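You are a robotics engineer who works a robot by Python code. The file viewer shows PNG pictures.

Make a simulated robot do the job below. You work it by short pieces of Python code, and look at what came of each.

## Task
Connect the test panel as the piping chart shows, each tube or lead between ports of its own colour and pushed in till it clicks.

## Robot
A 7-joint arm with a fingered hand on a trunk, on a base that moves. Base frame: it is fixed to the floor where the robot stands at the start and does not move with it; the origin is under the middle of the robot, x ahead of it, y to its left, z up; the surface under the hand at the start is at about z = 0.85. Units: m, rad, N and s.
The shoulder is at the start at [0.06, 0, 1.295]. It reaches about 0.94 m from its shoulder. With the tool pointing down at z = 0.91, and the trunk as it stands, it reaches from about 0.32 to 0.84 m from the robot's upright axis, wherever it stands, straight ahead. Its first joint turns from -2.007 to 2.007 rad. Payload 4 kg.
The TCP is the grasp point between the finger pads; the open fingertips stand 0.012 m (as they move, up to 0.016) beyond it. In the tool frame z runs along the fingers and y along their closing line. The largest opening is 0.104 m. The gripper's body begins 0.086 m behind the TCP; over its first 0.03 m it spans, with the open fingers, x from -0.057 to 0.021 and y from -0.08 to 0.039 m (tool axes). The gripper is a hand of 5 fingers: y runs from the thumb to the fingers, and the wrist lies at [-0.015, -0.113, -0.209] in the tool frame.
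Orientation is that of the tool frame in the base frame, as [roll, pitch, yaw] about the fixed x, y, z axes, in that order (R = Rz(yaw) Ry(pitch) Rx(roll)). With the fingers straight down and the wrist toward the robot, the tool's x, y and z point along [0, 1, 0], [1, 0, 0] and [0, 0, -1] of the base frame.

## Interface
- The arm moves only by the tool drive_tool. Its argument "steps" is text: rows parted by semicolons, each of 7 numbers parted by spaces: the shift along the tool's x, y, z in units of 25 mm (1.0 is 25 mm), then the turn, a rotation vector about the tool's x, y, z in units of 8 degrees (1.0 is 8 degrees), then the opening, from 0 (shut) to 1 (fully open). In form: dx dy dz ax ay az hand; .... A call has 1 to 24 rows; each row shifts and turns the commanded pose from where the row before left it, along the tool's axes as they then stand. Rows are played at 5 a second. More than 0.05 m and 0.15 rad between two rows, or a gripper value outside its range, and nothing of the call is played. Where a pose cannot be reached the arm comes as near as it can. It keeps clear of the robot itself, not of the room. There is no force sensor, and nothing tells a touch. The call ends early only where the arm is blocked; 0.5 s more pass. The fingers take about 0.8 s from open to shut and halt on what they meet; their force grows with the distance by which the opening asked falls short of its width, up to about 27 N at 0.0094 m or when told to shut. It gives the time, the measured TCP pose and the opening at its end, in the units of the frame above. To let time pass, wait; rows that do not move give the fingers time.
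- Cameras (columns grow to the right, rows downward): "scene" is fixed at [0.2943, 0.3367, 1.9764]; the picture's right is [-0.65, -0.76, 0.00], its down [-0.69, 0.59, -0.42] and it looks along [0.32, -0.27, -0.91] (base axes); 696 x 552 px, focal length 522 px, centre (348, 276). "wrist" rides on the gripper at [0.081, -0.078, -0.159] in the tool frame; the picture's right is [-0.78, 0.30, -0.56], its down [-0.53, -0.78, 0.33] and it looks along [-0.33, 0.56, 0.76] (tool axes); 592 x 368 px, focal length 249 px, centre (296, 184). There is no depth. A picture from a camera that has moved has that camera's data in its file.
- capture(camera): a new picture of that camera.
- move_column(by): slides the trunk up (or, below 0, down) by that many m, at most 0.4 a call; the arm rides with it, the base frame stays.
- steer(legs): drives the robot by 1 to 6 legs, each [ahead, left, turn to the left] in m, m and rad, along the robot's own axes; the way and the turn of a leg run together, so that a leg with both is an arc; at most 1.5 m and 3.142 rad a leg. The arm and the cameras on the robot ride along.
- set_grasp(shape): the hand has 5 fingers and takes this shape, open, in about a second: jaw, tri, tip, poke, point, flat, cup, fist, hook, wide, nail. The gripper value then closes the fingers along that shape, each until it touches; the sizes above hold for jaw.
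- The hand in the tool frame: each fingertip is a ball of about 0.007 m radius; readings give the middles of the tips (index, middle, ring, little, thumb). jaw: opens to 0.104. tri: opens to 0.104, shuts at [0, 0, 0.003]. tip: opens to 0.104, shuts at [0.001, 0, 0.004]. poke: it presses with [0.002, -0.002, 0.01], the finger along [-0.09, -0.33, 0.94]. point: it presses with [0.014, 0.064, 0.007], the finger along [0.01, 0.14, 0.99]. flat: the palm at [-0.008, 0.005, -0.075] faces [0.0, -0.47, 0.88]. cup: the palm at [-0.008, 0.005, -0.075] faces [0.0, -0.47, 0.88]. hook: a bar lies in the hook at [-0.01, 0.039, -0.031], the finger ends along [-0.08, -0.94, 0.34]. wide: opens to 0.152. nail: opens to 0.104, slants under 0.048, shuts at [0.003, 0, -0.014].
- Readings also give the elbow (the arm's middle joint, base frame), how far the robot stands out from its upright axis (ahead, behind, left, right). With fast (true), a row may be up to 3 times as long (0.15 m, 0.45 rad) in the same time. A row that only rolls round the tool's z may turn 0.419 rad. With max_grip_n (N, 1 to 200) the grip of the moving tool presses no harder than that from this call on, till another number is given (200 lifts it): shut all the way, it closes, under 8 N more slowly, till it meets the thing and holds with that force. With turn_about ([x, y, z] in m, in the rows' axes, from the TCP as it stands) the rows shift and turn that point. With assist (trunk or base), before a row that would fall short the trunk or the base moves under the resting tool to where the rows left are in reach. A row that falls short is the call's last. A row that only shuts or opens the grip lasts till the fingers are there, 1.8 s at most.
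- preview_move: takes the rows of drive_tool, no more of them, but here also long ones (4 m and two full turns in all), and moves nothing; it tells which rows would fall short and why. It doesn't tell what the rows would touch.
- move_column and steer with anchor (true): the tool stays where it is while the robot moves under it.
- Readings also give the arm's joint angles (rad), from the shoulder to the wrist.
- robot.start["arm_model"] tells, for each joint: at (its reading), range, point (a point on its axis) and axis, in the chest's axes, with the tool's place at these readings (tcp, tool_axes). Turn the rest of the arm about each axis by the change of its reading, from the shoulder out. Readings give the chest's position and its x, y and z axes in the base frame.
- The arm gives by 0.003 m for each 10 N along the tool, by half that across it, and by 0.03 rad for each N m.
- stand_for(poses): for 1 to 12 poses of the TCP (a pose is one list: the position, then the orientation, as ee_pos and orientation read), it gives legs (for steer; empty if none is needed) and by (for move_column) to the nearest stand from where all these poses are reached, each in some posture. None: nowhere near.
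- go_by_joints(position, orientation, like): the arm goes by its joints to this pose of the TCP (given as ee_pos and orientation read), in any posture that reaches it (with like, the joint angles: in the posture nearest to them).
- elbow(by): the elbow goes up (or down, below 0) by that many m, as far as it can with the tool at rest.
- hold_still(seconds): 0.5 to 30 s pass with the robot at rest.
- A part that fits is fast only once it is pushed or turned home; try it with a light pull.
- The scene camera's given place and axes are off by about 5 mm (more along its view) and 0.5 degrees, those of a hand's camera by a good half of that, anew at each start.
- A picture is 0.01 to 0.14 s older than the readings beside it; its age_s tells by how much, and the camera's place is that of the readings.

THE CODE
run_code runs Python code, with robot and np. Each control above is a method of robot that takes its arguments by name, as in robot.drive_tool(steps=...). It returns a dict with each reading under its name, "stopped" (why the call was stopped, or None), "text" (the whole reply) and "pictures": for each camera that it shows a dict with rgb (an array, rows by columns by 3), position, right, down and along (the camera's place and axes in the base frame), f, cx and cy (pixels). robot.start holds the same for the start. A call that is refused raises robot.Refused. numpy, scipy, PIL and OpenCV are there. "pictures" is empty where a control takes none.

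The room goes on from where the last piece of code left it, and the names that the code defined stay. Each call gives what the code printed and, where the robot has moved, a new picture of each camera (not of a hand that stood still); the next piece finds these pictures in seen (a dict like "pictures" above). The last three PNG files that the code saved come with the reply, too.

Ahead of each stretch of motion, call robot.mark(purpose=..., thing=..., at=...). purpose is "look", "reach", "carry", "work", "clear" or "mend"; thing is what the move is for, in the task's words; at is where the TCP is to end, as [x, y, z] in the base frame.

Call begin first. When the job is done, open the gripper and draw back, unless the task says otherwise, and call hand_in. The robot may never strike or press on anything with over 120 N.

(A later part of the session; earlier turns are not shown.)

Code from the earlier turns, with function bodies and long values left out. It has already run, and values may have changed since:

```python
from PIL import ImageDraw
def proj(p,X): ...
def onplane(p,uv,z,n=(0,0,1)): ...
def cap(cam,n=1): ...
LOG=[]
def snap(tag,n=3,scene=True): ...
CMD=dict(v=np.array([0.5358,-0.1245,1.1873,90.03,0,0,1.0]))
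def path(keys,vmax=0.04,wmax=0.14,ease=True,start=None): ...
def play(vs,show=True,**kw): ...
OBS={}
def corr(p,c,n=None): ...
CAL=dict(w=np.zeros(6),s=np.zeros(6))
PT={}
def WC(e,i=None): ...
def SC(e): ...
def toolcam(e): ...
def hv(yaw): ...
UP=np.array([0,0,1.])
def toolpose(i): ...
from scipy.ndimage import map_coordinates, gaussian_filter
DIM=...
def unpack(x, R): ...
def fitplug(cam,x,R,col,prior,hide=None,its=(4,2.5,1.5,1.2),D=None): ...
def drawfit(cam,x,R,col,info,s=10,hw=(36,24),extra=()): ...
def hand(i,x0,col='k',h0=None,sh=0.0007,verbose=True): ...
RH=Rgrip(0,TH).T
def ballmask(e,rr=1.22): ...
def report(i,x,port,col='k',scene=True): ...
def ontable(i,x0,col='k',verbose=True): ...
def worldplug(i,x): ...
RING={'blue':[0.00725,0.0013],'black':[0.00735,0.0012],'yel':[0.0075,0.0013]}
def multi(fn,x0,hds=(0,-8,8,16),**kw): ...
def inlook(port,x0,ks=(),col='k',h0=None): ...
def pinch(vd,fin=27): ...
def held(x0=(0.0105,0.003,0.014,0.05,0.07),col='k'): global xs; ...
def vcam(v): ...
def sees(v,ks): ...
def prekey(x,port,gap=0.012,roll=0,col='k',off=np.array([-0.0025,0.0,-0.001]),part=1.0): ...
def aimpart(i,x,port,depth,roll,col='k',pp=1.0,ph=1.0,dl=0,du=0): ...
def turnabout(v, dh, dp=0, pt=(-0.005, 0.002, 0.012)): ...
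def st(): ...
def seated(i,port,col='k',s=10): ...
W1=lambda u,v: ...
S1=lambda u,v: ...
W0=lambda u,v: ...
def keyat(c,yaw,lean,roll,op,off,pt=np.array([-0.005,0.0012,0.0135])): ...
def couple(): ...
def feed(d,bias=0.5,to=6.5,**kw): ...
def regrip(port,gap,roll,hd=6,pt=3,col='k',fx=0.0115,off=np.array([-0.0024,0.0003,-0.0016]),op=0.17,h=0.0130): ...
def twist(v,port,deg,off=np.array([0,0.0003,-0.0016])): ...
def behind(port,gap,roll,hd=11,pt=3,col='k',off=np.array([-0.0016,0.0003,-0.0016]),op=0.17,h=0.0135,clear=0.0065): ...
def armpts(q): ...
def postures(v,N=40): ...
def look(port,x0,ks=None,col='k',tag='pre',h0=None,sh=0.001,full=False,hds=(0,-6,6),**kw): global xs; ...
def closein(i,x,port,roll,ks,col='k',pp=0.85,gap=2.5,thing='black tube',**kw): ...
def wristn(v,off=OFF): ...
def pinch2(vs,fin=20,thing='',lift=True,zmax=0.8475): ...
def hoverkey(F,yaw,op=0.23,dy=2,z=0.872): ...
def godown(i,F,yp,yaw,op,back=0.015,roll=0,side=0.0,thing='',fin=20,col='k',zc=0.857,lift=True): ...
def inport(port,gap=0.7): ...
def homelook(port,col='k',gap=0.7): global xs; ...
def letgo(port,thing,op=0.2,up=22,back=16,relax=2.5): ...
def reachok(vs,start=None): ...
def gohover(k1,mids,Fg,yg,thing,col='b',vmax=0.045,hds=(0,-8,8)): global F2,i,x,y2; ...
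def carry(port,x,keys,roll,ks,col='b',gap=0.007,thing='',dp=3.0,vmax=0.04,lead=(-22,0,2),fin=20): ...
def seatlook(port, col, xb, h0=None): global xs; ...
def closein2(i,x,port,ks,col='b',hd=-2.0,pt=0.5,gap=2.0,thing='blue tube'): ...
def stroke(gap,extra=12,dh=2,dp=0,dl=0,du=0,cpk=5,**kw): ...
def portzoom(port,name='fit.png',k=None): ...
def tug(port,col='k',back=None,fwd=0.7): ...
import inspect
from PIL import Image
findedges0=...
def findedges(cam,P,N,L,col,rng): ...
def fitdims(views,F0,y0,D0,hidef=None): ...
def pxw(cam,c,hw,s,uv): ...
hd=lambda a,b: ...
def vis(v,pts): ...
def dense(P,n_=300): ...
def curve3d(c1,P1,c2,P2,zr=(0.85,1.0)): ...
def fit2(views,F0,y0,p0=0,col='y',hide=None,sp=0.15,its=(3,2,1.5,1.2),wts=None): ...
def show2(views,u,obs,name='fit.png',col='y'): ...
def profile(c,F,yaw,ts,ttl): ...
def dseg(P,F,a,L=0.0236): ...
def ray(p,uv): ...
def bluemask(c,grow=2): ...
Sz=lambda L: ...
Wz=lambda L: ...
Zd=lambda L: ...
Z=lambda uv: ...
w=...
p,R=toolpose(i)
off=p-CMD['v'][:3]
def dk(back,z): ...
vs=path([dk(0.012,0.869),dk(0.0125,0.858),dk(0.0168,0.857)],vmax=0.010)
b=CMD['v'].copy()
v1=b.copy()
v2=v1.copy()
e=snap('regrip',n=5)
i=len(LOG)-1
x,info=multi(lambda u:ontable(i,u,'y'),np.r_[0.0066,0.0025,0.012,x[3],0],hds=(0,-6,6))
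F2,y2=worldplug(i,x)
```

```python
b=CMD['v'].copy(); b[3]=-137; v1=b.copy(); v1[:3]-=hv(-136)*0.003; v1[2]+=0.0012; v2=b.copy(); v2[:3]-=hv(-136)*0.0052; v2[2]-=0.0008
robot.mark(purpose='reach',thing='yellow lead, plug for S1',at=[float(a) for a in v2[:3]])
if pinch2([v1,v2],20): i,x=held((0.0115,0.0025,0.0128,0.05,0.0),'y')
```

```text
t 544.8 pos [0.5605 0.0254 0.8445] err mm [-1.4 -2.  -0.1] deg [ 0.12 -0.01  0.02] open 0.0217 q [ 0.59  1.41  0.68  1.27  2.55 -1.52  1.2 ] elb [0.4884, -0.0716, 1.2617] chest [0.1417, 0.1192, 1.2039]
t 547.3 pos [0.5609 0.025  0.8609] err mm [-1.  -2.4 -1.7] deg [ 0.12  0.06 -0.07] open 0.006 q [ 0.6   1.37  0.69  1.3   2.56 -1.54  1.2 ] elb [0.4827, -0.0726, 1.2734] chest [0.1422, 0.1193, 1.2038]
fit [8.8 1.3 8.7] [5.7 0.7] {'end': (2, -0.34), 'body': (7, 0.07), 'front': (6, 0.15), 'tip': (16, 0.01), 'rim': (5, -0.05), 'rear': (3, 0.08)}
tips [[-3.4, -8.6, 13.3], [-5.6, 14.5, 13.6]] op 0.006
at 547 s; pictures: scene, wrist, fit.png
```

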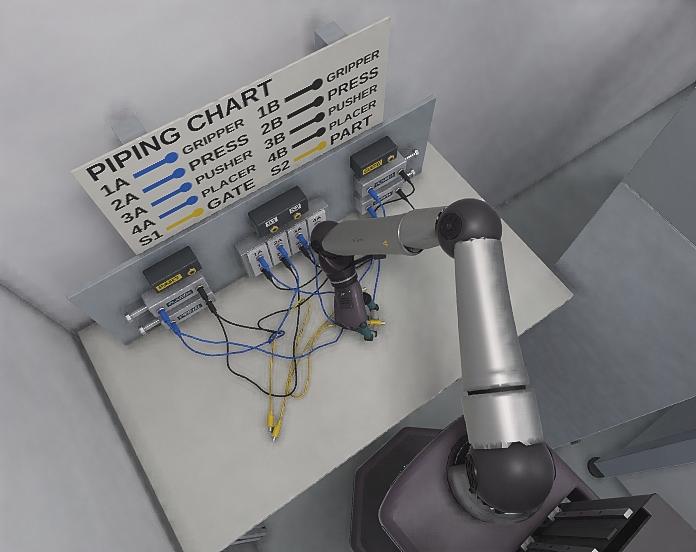

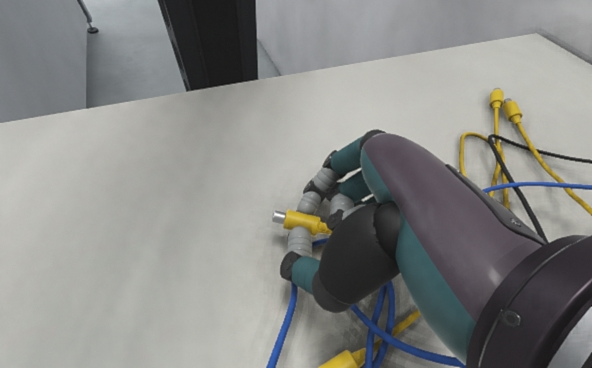

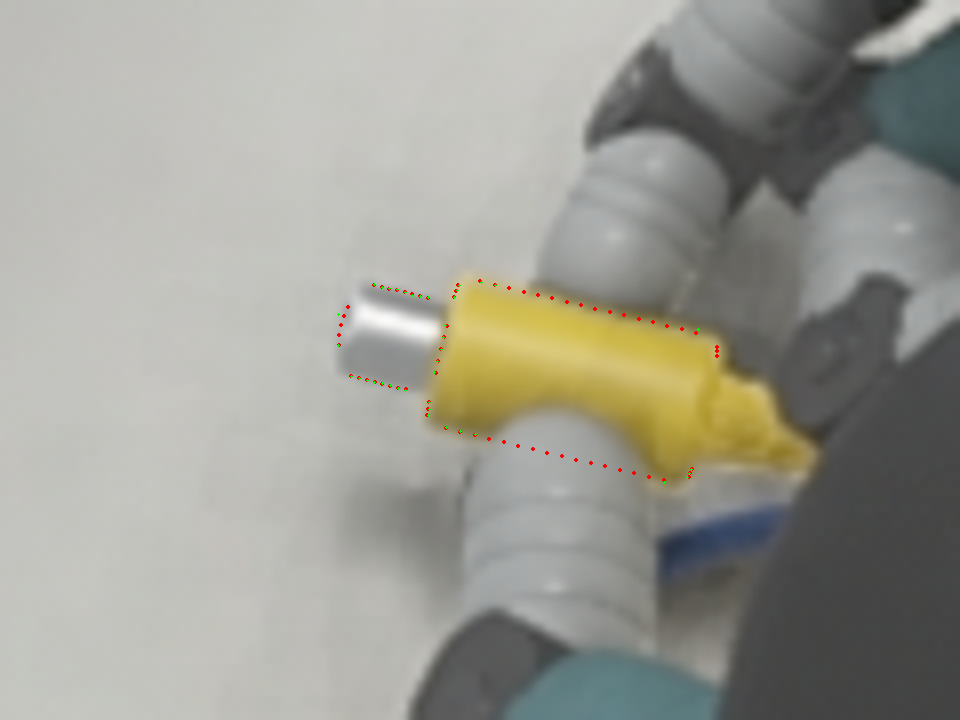

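```python
ir=i-1; er=LOG[ir]; tcr=toolcam(er); tc=toolcam(LOG[i])
def axial(c,x,off=0.0,ws=(-0.002,0,0.002)):
    F,a=unpack(x,RH); v=F-c['position']; v/=np.linalg.norm(v); s_=np.cross(a,v); s_/=np.linalg.norm(s_); ts=np.arange(-30,15.01,0.1)*1e-3; acc=0
    for q in ws:
        U=proj(c,F+ts[:,None]*a+(off+q)*s_); acc=acc+np.array([map_coordinates(c['rgb'][...,k].astype(float),[U[:,1]-.5,U[:,0]-.5],order=3) for k in range(3)])
    acc/=len(ws); im=Image.new('RGB',(1380,330),'white'); d=ImageDraw.Draw(im)
    for g in range(-30,16): d.line([(910+g*30,0),(910+g*30,300)],fill=(220,220,220)); d.text((906+g*30,305),str(g),fill='black')
    for k,cl in enumerate(('red','green','blue')): d.line([(910+s*3e4,300-y*1.15) for s,y in zip(ts,acc[k])],fill=cl,width=2)
    return im
xr=np.r_[0.0076,0.0011,0.0112,np.radians(3.4),0]
x12,info=multi(lambda u:hand(i,u,'y',h0=0.012,sh=0.0002),np.r_[0.0088,0.0027,0.012,0.1,0],hds=(0,))
ims=[axial(tcr,xr,-0.0015,(-0.0007,0,0.0007)),axial(tc,x12,-0.0015,(-0.0007,0,0.0007)),axial(tcr,xr,0.0052,(-0.0004,0,0.0004)),axial(tc,x12,0.0052,(-0.0004,0,0.0004))]
W=Image.new('RGB',(1380,1320)); [W.paste(im,(0,330*k)) for k,im in enumerate(ims)]; W.save('prof.png')
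s12=corr(cap('scene',12),CAL['s']); sr=SC(er)
def ycent(s,uv,r=9):
    a=s['rgb'].astype(float); y=(a[...,0]+a[...,1])/2-a[...,2]; u0,v0=np.round(uv).astype(int); Y=np.maximum(y[v0-r:v0+r+1,u0-r:u0+r+1]-25,0); vv,uu=np.mgrid[v0-r:v0+r+1,u0-r:u0+r+1]+0.5
    return np.array([(Y*uu).sum(),(Y*vv).sum()])/Y.sum()
ims=[]
for k,xx,s in ((ir,xr,sr),(i,x12,s12)):
    p,R=toolpose(k); F,a=unpack(xx,RH); u_=np.r_[p+R@F,np.arctan2(*(R@a)[[1,0]]),np.arcsin((R@a)[2])]; ims.append(drawfit(s,u_,np.eye(3),'y',dict(m=np.zeros((0,2))),s=28,hw=(12,12)))
W=Image.new('RGB',(1344,672)); [W.paste(im,(672*k,0)) for k,im in enumerate(ims)]; W.save('sc.png')
```

```text
fit [ 8.   2.4 11.1] [ 3.2 -4.6] {'end': (3, -0.54), 'body': (8, 0.2), 'front': (6, -0.02), 'tip': (16, 0.08), 'rim': (5, 0.11), 'rear': (5, 0.75)}
at 547 s; pictures: prof.png, sc.png
```

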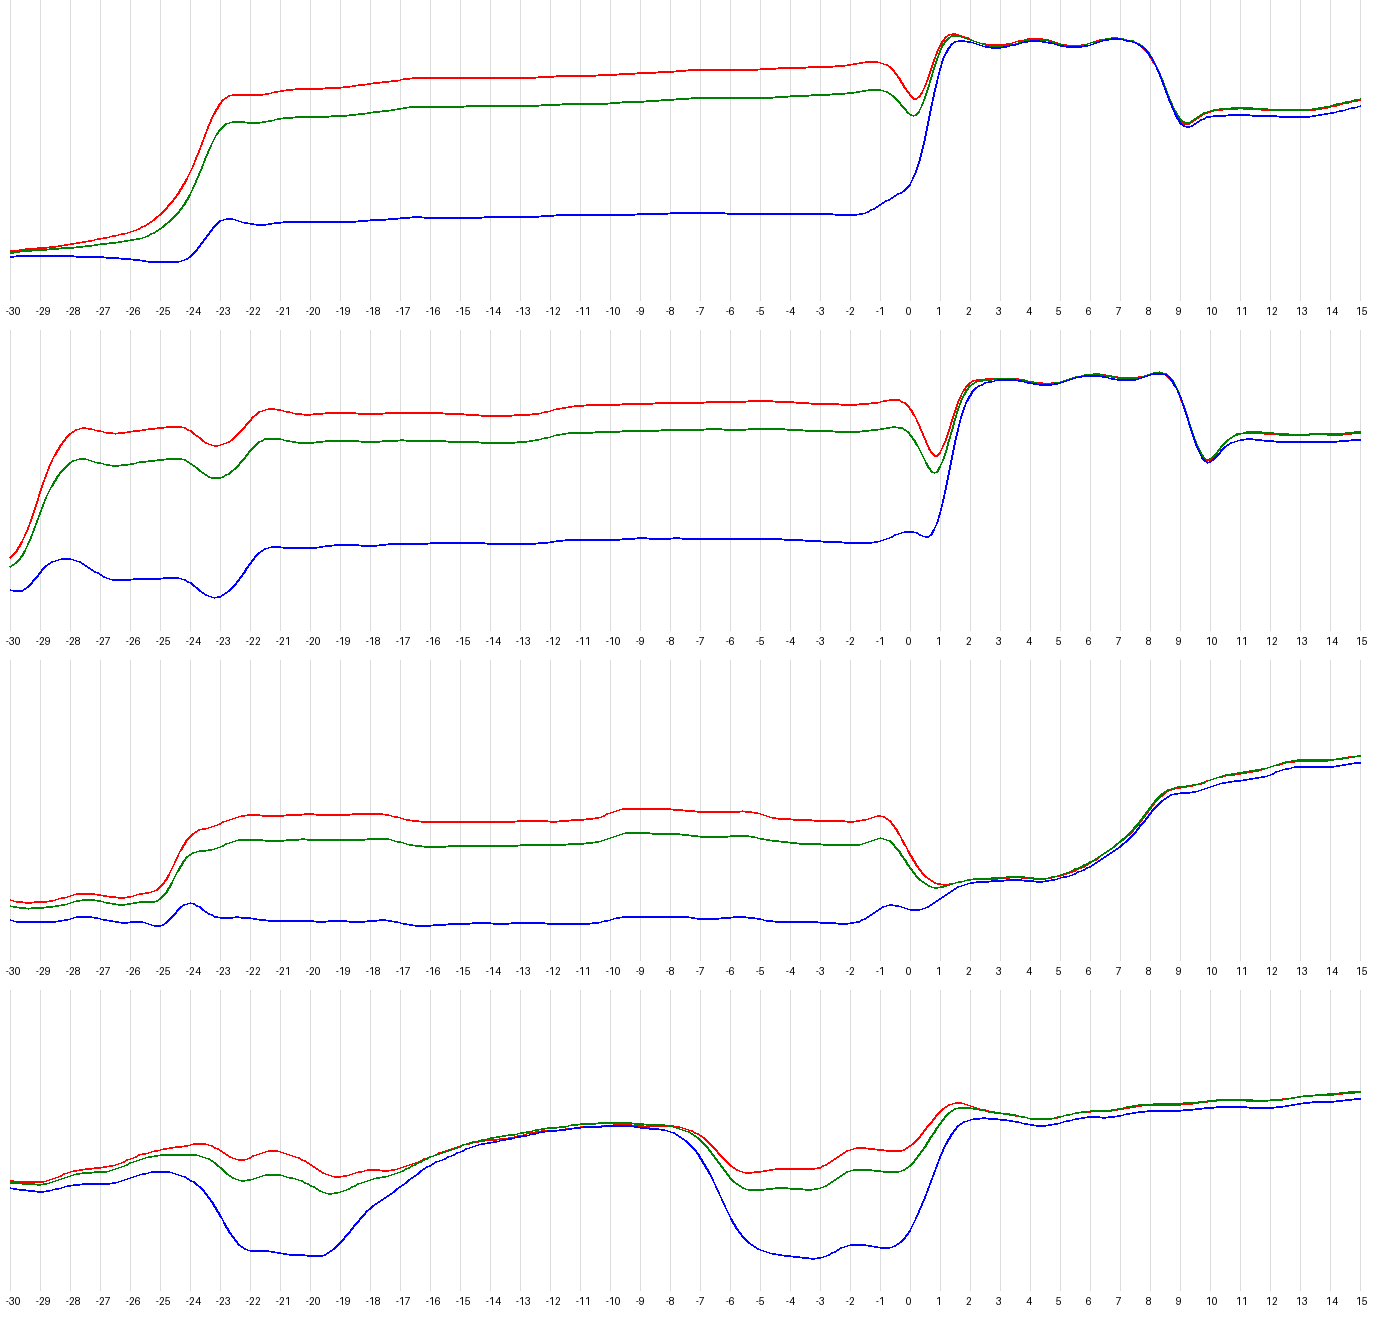

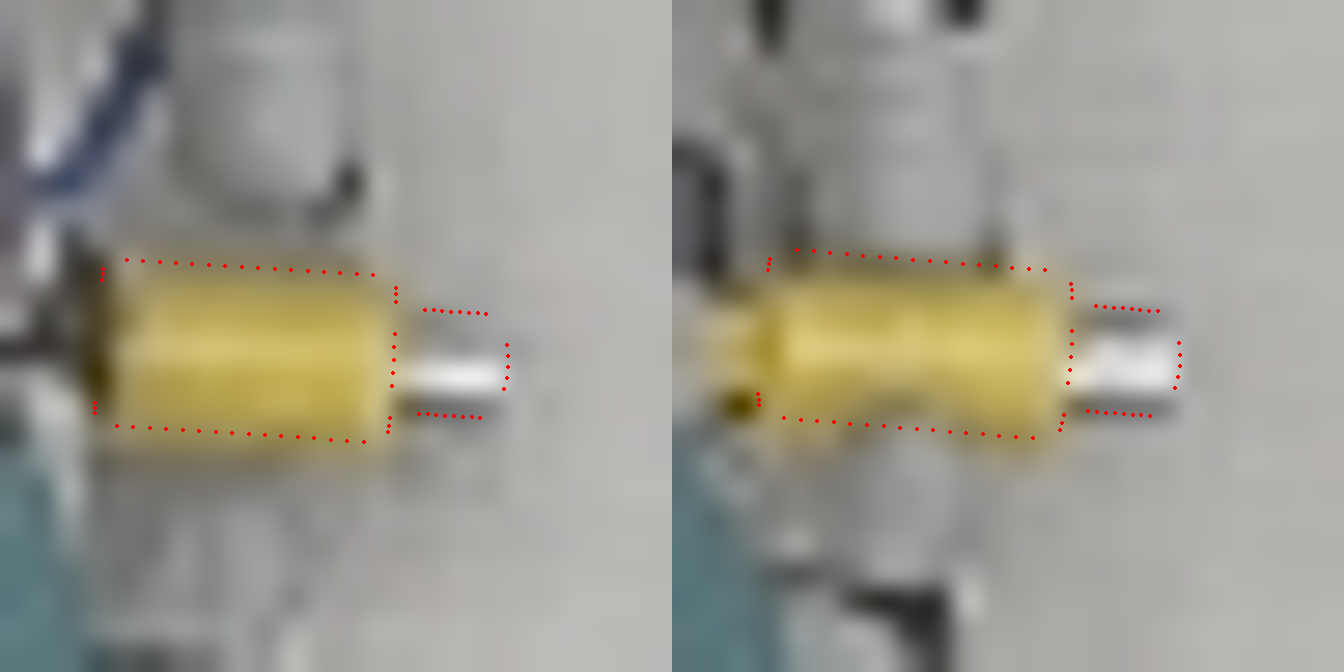

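```python
wr=WC(er,ir); uD,ob=fitdims([wr],F2,y2,DIM['y'])
DIM['y']=dict(rt=0.00418,lt=0.0098,rb=0.00672,lb=0.0231,ch=0.001)
print('table pic, free height:'); xt,info=multi(lambda u:fitplug(tcr,u,RH,'y',lambda x:[(x[2]-0.0105*np.sin(x[4])-0.0112)/0.005,x[4]/0.3],ballmask(er),its=(3,2,1.5,1.2)),xr,hds=(0,))
for sh in (0.0003,0.001,0.005):
    x,info=multi(lambda u:hand(i,u,'y',h0=0.0115,sh=sh),np.r_[0.0086,0.0024,0.0115,0.1,0],hds=(0,))
x,info=multi(lambda u:hand(i,u,'y',h0=0.0115,sh=0.0007),np.r_[0.0086,0.0024,0.0115,0.1,0],hds=(0,)); xs=x.copy(); xs[2]=x[2]-0.0105*np.sin(x[4])
drawfit(tc,x,RH,'y',info,s=12,hw=(40,30)).save('fit.png')
print(RING, {k:[q for q in OBS if q[2]==k] for k in ('S1','S2','GATE','PART')})
```

```text
[0.5517 0.0172] -134.4 [ 4.27  9.77  6.72 23.05] {np.str_('end'): (2, -0.0, 0.06), np.str_('body'): (32, -0.03, 0.35), np.str_('front'): (6, -0.05, 0.4), np.str_('tip'): (8, -0.04, 0.09), np.str_('rim'): (5, 0.01, 0.05), np.str_('rear'): (6, 0.03, 0.19)}
table pic, free height:
fit [ 7.4  0.9 10.9] [ 3.2 -0.3] {'end': (1, -0.01), 'body': (32, -0.03), 'front': (6, -0.06), 'tip': (8, -0.07), 'rim': (5, 0.02), 'rear': (6, 0.07)}
fit [ 8.2  2.4 11. ] [ 4.4 -2.1] {'end': (2, -0.16), 'body': (6, 0.2), 'front': (6, 0.04), 'tip': (16, 0.06), 'rim': (5, 0.0), 'rear': (3, 0.13)}
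fit [ 8.3  2.1 10.5] [ 4.5 -2.1] {'end': (2, -0.21), 'body': (7, 0.17), 'front': (6, 0.03), 'tip': (16, 0.04), 'rim': (5, -0.01), 'rear': (3, 0.01)}
fit [ 8.3  1.9 10.1] [ 4.5 -2.1] {'end': (2, -0.25), 'body': (7, 0.15), 'front': (6, 0.02), 'tip': (16, 0.02), 'rim': (5, -0.03), 'rear': (3, -0.04)}
fit [ 8.3  2.2 10.7] [ 4.5 -2.1] {'end': (2, -0.2), 'body': (7, 0.18), 'front': (6, 0.03), 'tip': (16, 0.05), 'rim': (5, -0.02), 'rear': (3, 0.04)}
{'blue': [0.00725, 0.0013], 'black': [0.00735, 0.0012], 'yel': [0.0075, 0.0013]} {'S1': [(0, 's', 'S1'), (1, 'w', 'S1'), (2, 'w', 'S1'), (3, 'w', 'S1'), (11, 'w', 'S1'), (19, 'w', 'S1'), (35, 'w', 'S1'), (71, 'w', 'S1'), (173, 'w', 'S1'), (196, 'w', 'S1'), (222, 'w', 'S1'), (223, 'w', 'S1'), (248, 'w', 'S1')], 'S2': [(0, 's', 'S2'), (1, 'w', 'S2'), (2, 'w', 'S2'), (3, 'w', 'S2'), (12, 'w', 'S2'), (11, 'w', 'S2'), (71, 'w', 'S2'), (72, 'w', 'S2'), (196, 'w', 'S2'), (223, 'w', 'S2'), (232, 'w', 'S2'), (233, 'w', 'S2'), (247, 'w', 'S2'), (248, 'w', 'S2')], 'GATE': [(0, 's', 'GATE'), (0, 'w', 'GATE'), (2, 'w', 'GATE'), (3, 'w', 'GATE'), (104, 'w', 'GATE'), (110, 'w', 'GATE'), (111, 'w', 'GATE'), (113, 'w', 'GATE')], 'PART': [(0, 's', 'PART')]}
at 547 s; pictures: fit.png
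```

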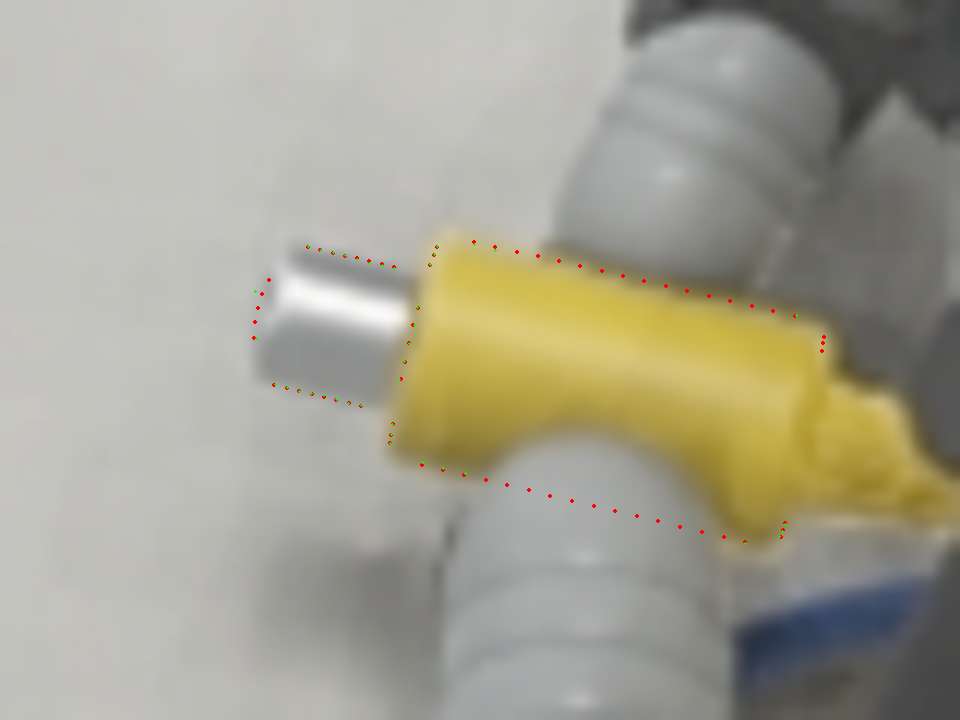

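```python
def thumbmask(e,rr=1.22):
    tc=toolcam(e); t=e['tips'][4]; c=proj(tc,t); r_=rr*tc['f']*0.007/np.linalg.norm(t-tc['position'])
    return lambda uv: np.hypot(*(np.atleast_2d(uv)-c+[0.8,0]).T)<r_+0.8
x,info=multi(lambda u:hand(i,u,'y',h0=0.0115,sh=0.0007),x,hds=(0,)); xs=x.copy(); xs[2]=x[2]-0.0105*np.sin(x[4])
ks=['S1','S2','2A','3A','1A','4A']
xg=x.copy(); xg[4]+=np.radians(6); pk=prekey(xg,'S1',0.008,0,'y'); print(pk.round(3),sees(pk,ks))
keys=[[0.568,0.032,0.90,-130,30,0,0],[0.62,0.07,1.0,-70,29,0,0],[0.705,0.102,1.055,-18,27,0,0]]
i,x,d=carry('S1',x,keys,0,ks,'y',gap=0.008,thing='yellow lead, plug for S1',dp=6,vmax=0.033,lead=(-22,0,4))
```

```text
fit [ 8.3  2.2 10.7] [ 4.6 -2.3] {'end': (2, -0.2), 'body': (19, 0.01), 'front': (6, 0.03), 'tip': (16, 0.04), 'rim': (5, -0.01), 'rear': (3, 0.04)}
[  0.781   0.101   1.04  -10.794  26.306   0.      0.   ] {'S1': ([265, 213], 0.18, 0.08), 'S2': ([285, 155], 0.21, 0.07), '2A': ([262, 245], 0.26, 0.05), '3A': ([275, 202], 0.27, 0.05), '1A': ([245, 299], 0.24, 0.06), '4A': ([287, 167], 0.3, 0.05)}
camera room 22.8 wrist 0.718 q [ 0.12  0.85  0.52  1.51  1.84 -1.24 -0.27]
t 551.7 pos [0.7795 0.0996 1.0369] err mm [-1.3 -1.1 -3.5] deg [-0.1   0.2  -0.22] open 0.0053 q [ 0.35  1.    0.9   1.52  1.59 -1.47 -0.23] elb [0.4771, 0.0195, 1.396] chest [0.1413, 0.1209, 1.2047]
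fit [9.  2.  9.7] [7.4 5.4] {'end': (3, 0.03), 'body': (19, -0.27), 'front': (6, 0.1), 'tip': (8, 0.03), 'rim': (5, 0.08), 'rear': (3, 0.24)}
resid {'S1': [0.1, -0.1], 'S2': [-0.1, 0.1]} nz [ 0.4 -0.   0.3  0.  -0.1  0.1]
tip end - hole (in, left, up) mm [-7.2 -0.3 -2.7]  heading/pitch deg [2.6 1.6]
 with own rim: [-7.2 -0.3 -2.7]
 tips [[-1.5, -9.5, 14.2], [-5.7, 13.7, 12.4]] height at pinch 8.5 op 0.0053 lag [-1.2 -1.2 -3.5]
at 552 s; pictures: scene, wrist, fit.png
```

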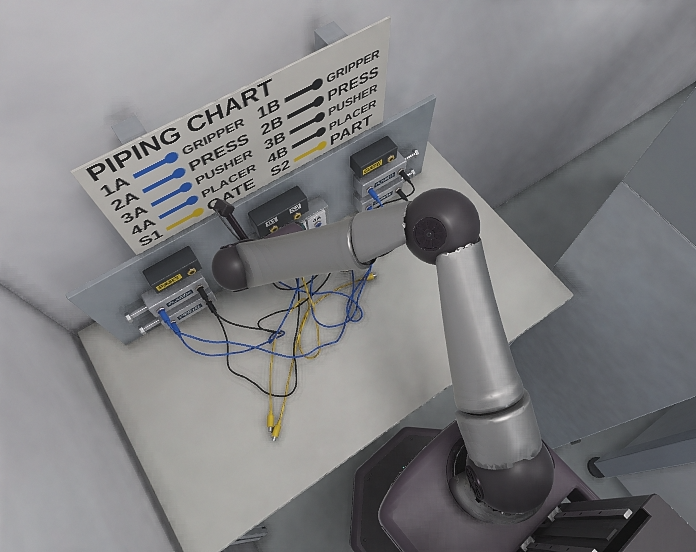

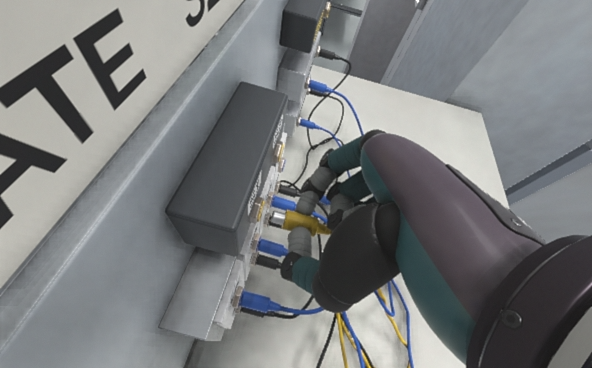

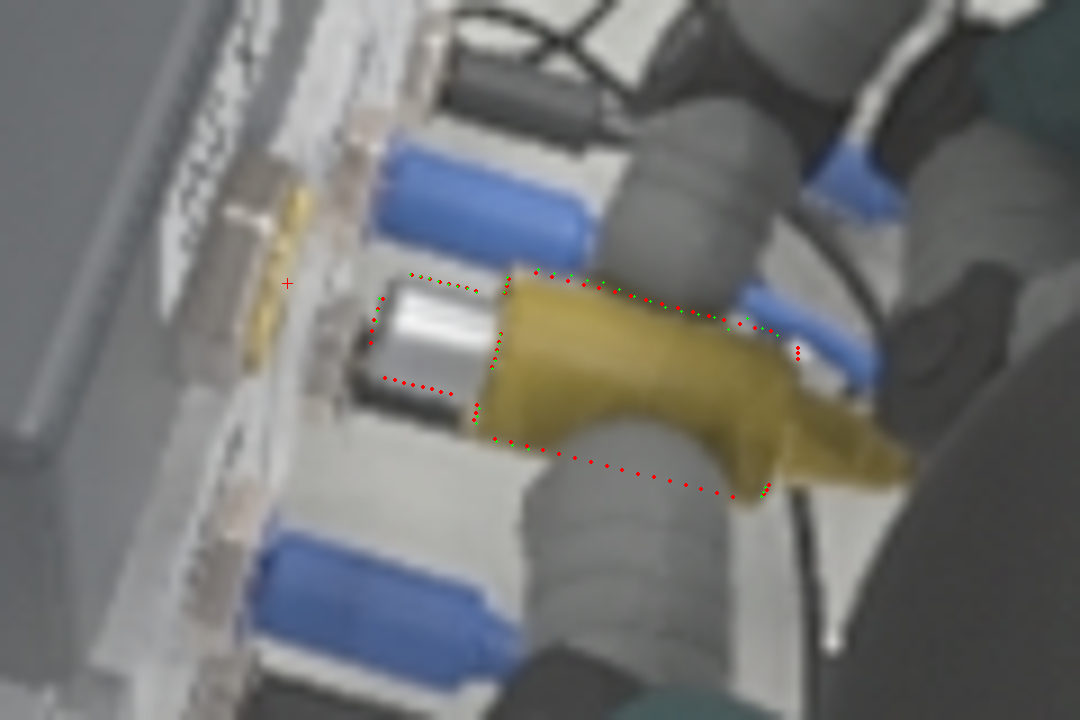

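```python
def findedges(cam,P,N,L,col,rng):
    if col!='y': return findedges0(cam,P,N,L,col,rng)
    a=cam['rgb'].astype(float); Y=(a[...,0]+a[...,1])/2; y0=Y-a[...,2]; yel=np.maximum(y0,0); sat=150*yel/(Y+8); lum=a.mean(2)
    U=proj(cam,P); nn=proj(cam,P+1e-4*N)-U; nn/=np.linalg.norm(nn,axis=1)[:,None]
    ts=np.arange(-rng-1.5,rng+1.51,0.1); m=np.full((len(P),2),np.nan); stg=np.zeros(len(P)); mm=np.abs(ts)<=rng
    S=lambda I,pts:map_coordinates(I,[pts[:,1]-.5,pts[:,0]-.5],order=3,mode='nearest',prefilter=False)
    for j in range(len(P)):
        pts=U[j]+ts[:,None]*nn[j]; out=U[j]+np.array([1.5,2.5,3.5])[:,None]*nn[j]
        if L[j] in('tip','end'):
            g=np.gradient(S(lum,pts),0.1); d=g if S(lum,out)[:2].mean()>95 else -g
        else:
            if S(y0,out).min()<-22: continue
            d=-np.gradient(S(yel if L[j]=='rim' else 0.5*(yel+sat),pts),0.1)
        q=np.where(mm)[0][np.argmax(d[mm])]
        if d[q]>(9 if L[j] in('tip','end') else 12) and d[q]>=d[q-1] and d[q]>=d[q+1]:
            k=np.abs(ts-ts[q])<=1.2; wq=np.maximum(d[k]-0.4*d[q],0); m[j]=U[j]+(ts[k]*wq).sum()/wq.sum()*nn[j]; stg[j]=d[q]
    return m,nn,stg
e=LOG[i]; tc=toolcam(e)
for sh in (0.0003,0.003):
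    x,info=multi(lambda u:hand(i,u,'y',h0=0.0112,sh=sh),np.r_[0.0088,0.0024,0.0118,0.09,0.06],hds=(0,-3,3))
x,info=multi(lambda u:hand(i,u,'y',h0=0.0112,sh=0.0007),np.r_[0.0088,0.0024,0.0118,0.09,0.06],hds=(0,-3,3)); xs=x.copy(); xs[2]=x[2]-0.0105*np.sin(x[4])
d,_,_=report(i,x,'S1','y',False); p,R=toolpose(i)
drawfit(tc,x,RH,'y',info,s=12,hw=(44,30),extra=[R.T@(PT['S1']-p)]).save('fit.png')
```

```text
fit [ 8.7  3.3 12. ] [7.5 4.8] {'end': (4, 0.31), 'body': (12, 0.08), 'front': (6, 0.04), 'tip': (16, -0.36), 'rim': (5, 0.0), 'rear': (3, 0.9)}
fit [ 8.9  2.4 10. ] [7.7 4.9] {'end': (4, 0.17), 'body': (12, -0.05), 'front': (6, 0.09), 'tip': (16, -0.44), 'rim': (5, 0.02), 'rear': (3, 0.42)}
fit [ 8.7  3.2 11.8] [7.5 4.8] {'end': (4, 0.29), 'body': (12, 0.06), 'front': (6, 0.05), 'tip': (16, -0.37), 'rim': (5, 0.0), 'rear': (3, 0.86)}
tip end - hole (in, left, up) mm [-7.2  1.  -0.7]  heading/pitch deg [2.7 1. ]
at 552 s; pictures: fit.png
```

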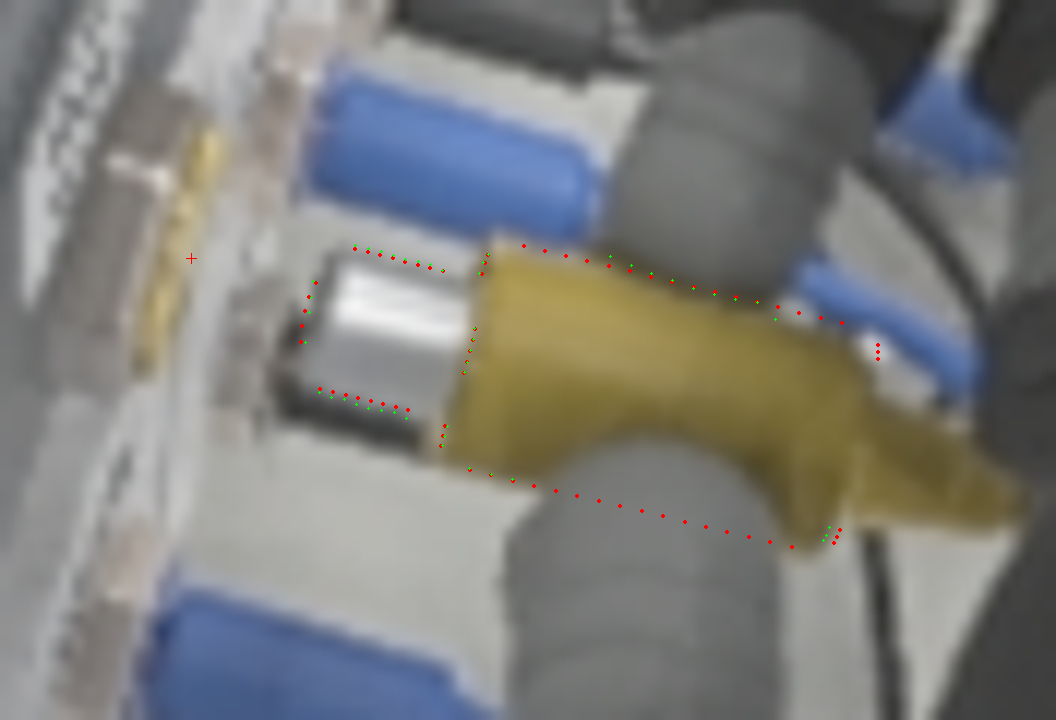

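```python
src=inspect.getsource(findedges).replace("S(yel if L[j]=='rim' else 0.5*(yel+sat),pts)","S(yel,pts)").replace("else 12)","else 8)")
FE_SRC=src; exec(src,globals())
uD,ob=fitdims([wr],F2,y2,DIM['y'])
DIM['y']=dict(rt=0.00428,lt=float(uD[4]),rb=float(uD[5]),lb=float(uD[6]),ch=0.001)
for k in (i-1,i):
  for sh in (0.0003,0.003):
    x,info=multi(lambda u:hand(k,u,'y',h0=0.0112,sh=sh),np.r_[0.0088,0.0024,0.0118,0.09,0.06*(k==i)],hds=(0,-3,3))
x,info=multi(lambda u:hand(i,u,'y',h0=0.0112,sh=0.0007),np.r_[0.0088,0.0024,0.0118,0.09,0.06],hds=(0,-3,3)); xs=x.copy(); xs[2]=x[2]-0.0105*np.sin(x[4])
d,_,_=report(i,x,'S1','y',False); p,R=toolpose(i)
drawfit(tc,x,RH,'y',info,s=12,hw=(44,30),extra=[R.T@(PT['S1']-p)]).save('fit.png')
```

```text
[0.5518 0.0173] -135.8 [ 4.11  9.94  6.78 23.32] {np.str_('end'): (2, -0.0, 0.08), np.str_('body'): (32, 0.0, 0.15), np.str_('front'): (6, 0.04, 0.03), np.str_('tip'): (14, -0.01, 0.07), np.str_('rim'): (5, -0.03, 0.04), np.str_('rear'): (3, -0.0, 0.08)}
fit [ 8.2  2.3 10.7] [ 3.3 -2.2] {'end': (2, -0.01), 'body': (19, 0.1), 'front': (6, -0.09), 'tip': (16, 0.16), 'rim': (5, 0.08), 'rear': (6, -0.07)}
fit [8.3 1.8 9.7] [ 3.4 -2.3] {'end': (2, -0.14), 'body': (19, 0.1), 'front': (6, -0.15), 'tip': (16, 0.13), 'rim': (5, 0.06), 'rear': (6, -0.23)}
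fit [ 8.7  3.7 12.2] [6.  6.2] {'end': (4, 0.25), 'body': (12, 0.19), 'front': (6, 0.06), 'tip': (16, -0.18), 'rim': (5, 0.07), 'rear': (4, 1.07)}
fit [9.2 1.3 7.3] [6.3 6.1] {'end': (4, 0.14), 'body': (12, 0.09), 'front': (6, 0.05), 'tip': (16, -0.36), 'rim': (5, 0.05), 'rear': (6, 0.08)}
fit [9.2 1.3 7.4] [6.3 6.1] {'end': (4, 0.16), 'body': (12, 0.09), 'front': (6, 0.05), 'tip': (16, -0.36), 'rim': (5, 0.06), 'rear': (6, 0.09)}
tip end - hole (in, left, up) mm [-7.1 -1.1 -4.8]  heading/pitch deg [1.5 2.3]
at 552 s; pictures: fit.png
```

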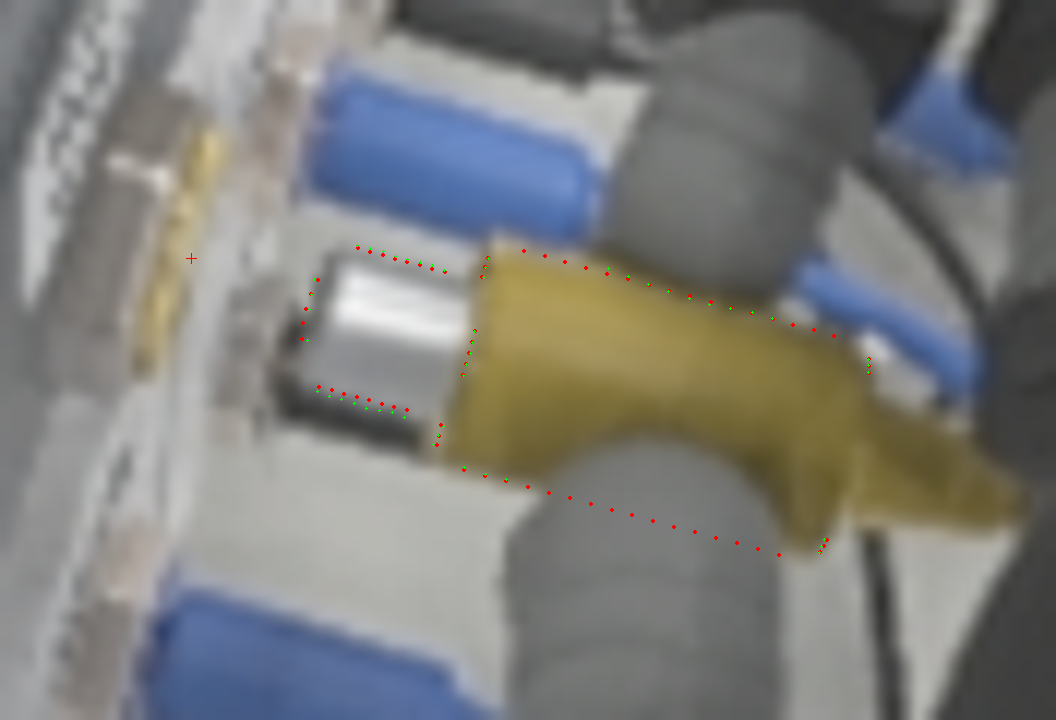

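```python
def fixfit(i,x0,h,pitch,col='y',sp=0.3):
    e=LOG[i]
    def pr(x): return list(np.ones(6)*(x[2]-(x[0]+0.004)*np.sin(x[4])-h)/0.0002)+list(np.ones(3)*(x[4]-np.radians(pitch))/np.radians(sp))
    x,info=fitplug(toolcam(e),x0,RH,col,pr,thumbmask(e),its=(3,2,1.5,1.2)); print((x[:3]*1e3).round(1),np.degrees(x[3:]).round(1),{str(k):v for k,v in info['res'].items()}); return x,info
x,info=fixfit(i,np.r_[0.009,0.00285,0.0109,0.105,0.14],0.0092,8); report(i,x,'S1','y',False); xs=x.copy(); xs[2]=x[2]-0.0105*np.sin(x[4])
i,x_,d_=closein2(i,x,'S1',ks,'y',hd=-1.5,pt=1.5,thing='yellow lead')
x,info=fixfit(i,x,0.0092,8,sp=3); d,_,_=report(i,x,'S1','y',False); p,R=toolpose(i)
drawfit(toolcam(LOG[i]),x,RH,'y',info,s=12,hw=(44,30),extra=[R.T@(PT['S1']-p)]).save('fit.png')
```

```text
[ 8.9  3.1 11. ] [7. 8.] {'end': (4, 0.26), 'body': (12, 0.13), 'front': (6, 0.32), 'tip': (16, -0.22), 'rim': (5, -0.03), 'rear': (5, 0.64)}
tip end - hole (in, left, up) mm [-7.   0.7 -0.9]  heading/pitch deg [2.2 4.1]
[  0.7852   0.1008   1.0423 -14.4759  23.6859   0.       0.    ] camera room 11.1
fit [ 8.8  2.9 10.8] [5.4 6. ] {'end': (4, 0.19), 'body': (12, 0.08), 'front': (6, -0.2), 'tip': (15, -0.19), 'rim': (5, -0.08), 'rear': (5, -0.03)}
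tip end - hole (in, left, up) mm [-3.   0.7  1.2]  heading/pitch deg [-2.8 -0.5]
 tips [[-2.0, -9.0, 13.9], [-5.9, 13.9, 13.2]] height at pinch 9.5 op 0.0054 lag [-1.7 -1.1 -2.6]
[ 8.8  2.8 10.7] [5.6 6.7] {'end': (4, 0.19), 'body': (12, 0.06), 'front': (6, -0.13), 'tip': (15, -0.19), 'rim': (5, -0.13), 'rear': (5, -0.12)}
tip end - hole (in, left, up) mm [-3.1  0.7  1.2]  heading/pitch deg [-2.6  0.2]
at 553 s; pictures: scene, wrist, fit.png
```

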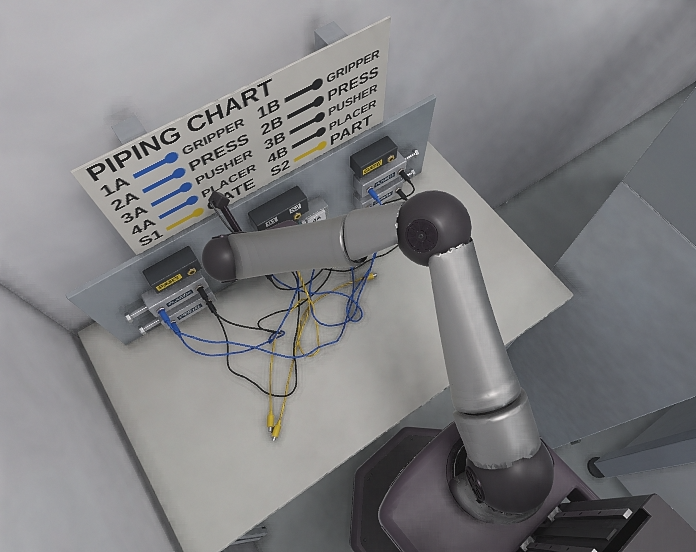

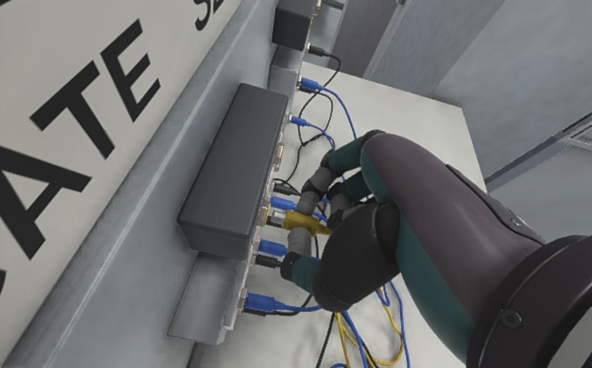

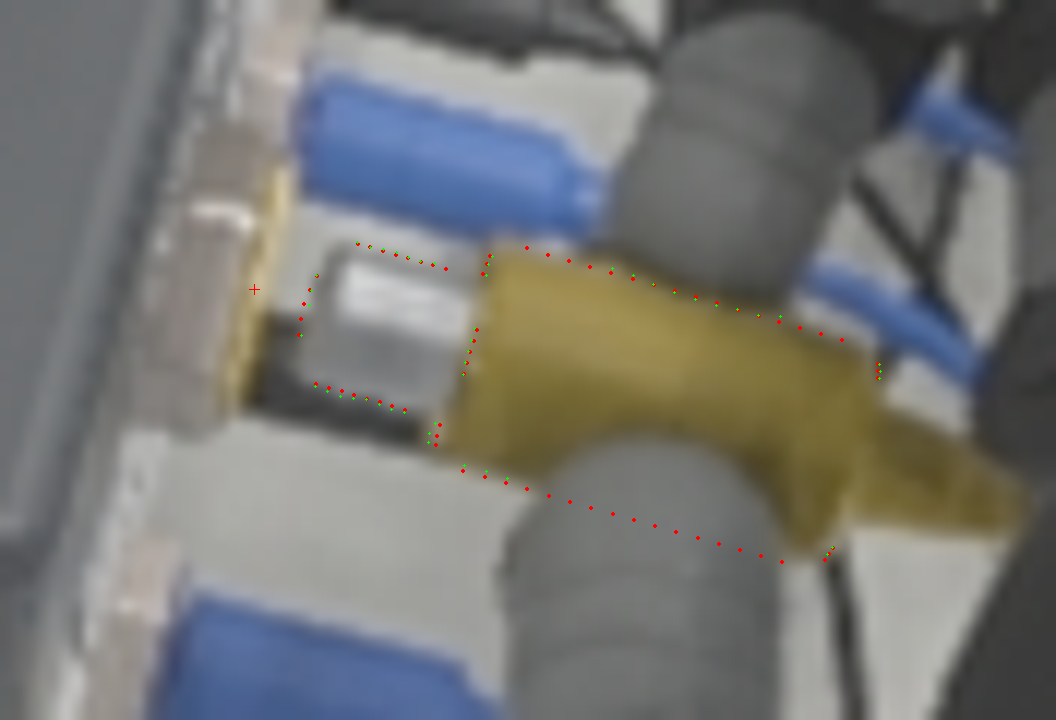

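```python
xs=x.copy(); xs[2]=x[2]-0.0105*np.sin(x[4])
feed(np.array([-3.0,0.4,0.45])*1e-3,bias=0.0,to=4.5,show=False); st(); i,x,d=inlook('S1',x,col='y'); portzoom('S1','pz.png')
```

```text
lag [-2.6 -1.1 -1.9] pos [ 774.7  183.3 1039.6] tips [[-4.1, -9.3, 12.4], [-5.4, 13.2, 14.2]] op 0.0054
in hand [ 8.1  2.2 10.7] [3.  6.3] tips [[-4.1, -9.3, 12.4], [-5.4, 13.2, 14.2]] lag [-2.6 -1.1 -1.9] op 0.0054
tip end - hole (in, left, up) mm [ 2.5 -0.8  0.3]  heading/pitch deg [-5.  -0.2]
body gap mm 7.5
at 554 s; pictures: scene, wrist, fit.png, pz.png
```

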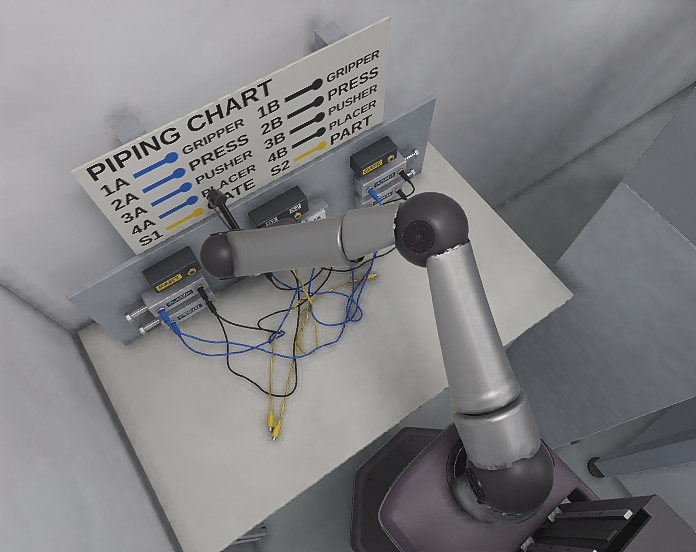

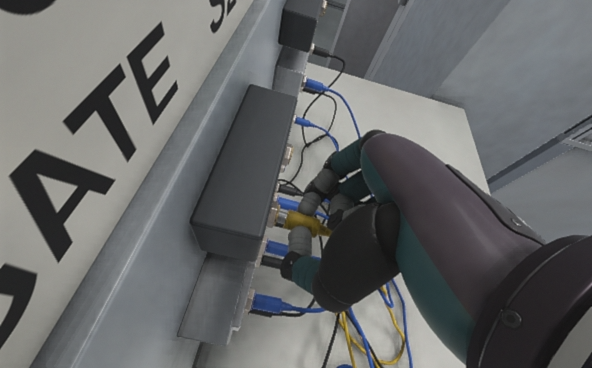

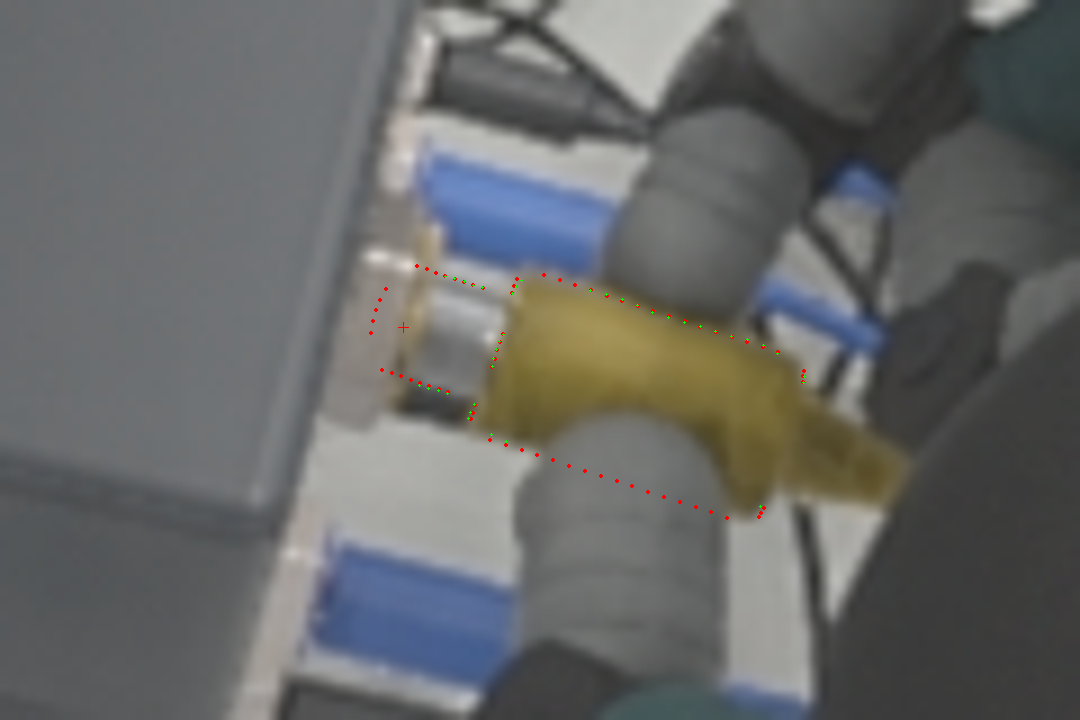

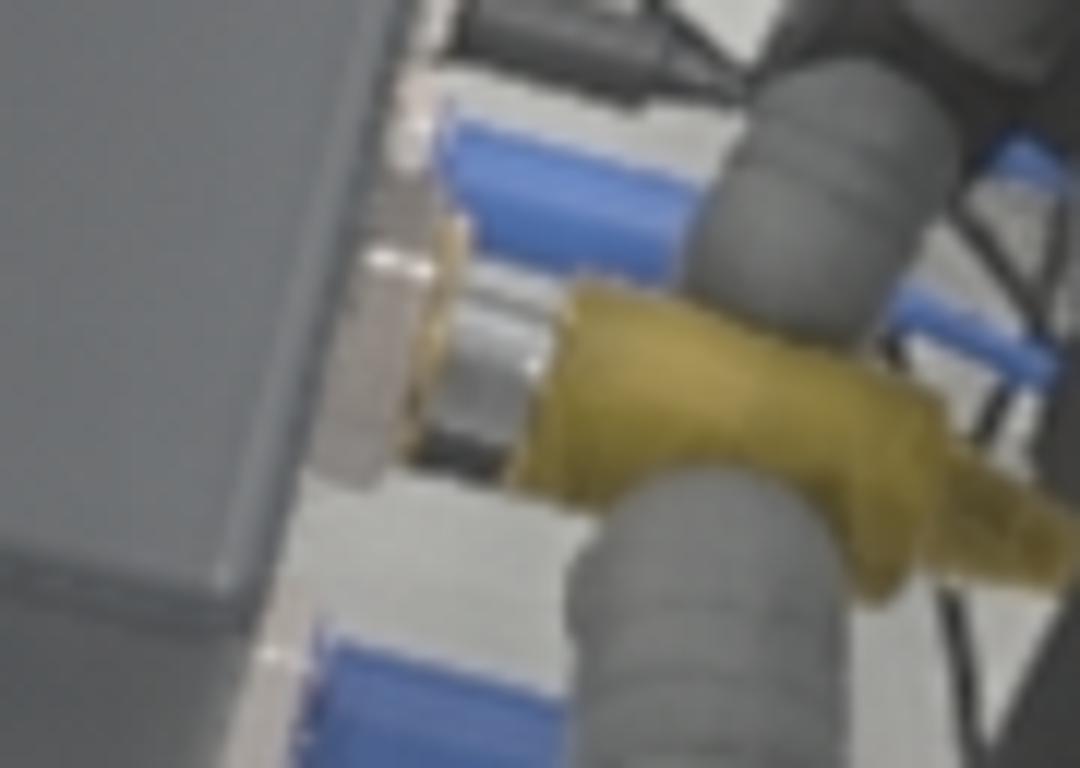

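```python
xb=x.copy(); h0=xs[2]
stroke(7.3,10,dh=0,dp=0,dl=-0.2,du=0,cpk=4.7,max_grip_n=24); e=snap('inS1'); i=len(LOG)-1; portzoom('S1','pz.png')
try: i,x,d=seatlook('S1','y',xb,h0)
except Exception as ex: print(ex)
```

```text
lag [-7.5 -0.6 -1. ] pos [ 787.1  183.5 1039. ] tips [[-4.5, -9.3, 13.4], [-9.1, 11.5, 13.6]] op 0.0054
in hand [ 4.5  2.1 10.6] [9.  6.7] {'rear': 5, 'body': 10} tips [[-4.5, -9.3, 13.4], [-9.1, 11.5, 13.6]] lag [-7.5 -0.6 -1. ] op 0.0054
tip end - hole (in, left, up) mm [9.6 1.  0.4]  heading/pitch deg [0.7 0.3]
body gap mm 0.3
at 555 s; pictures: scene, wrist, pz.png, fit.png
```

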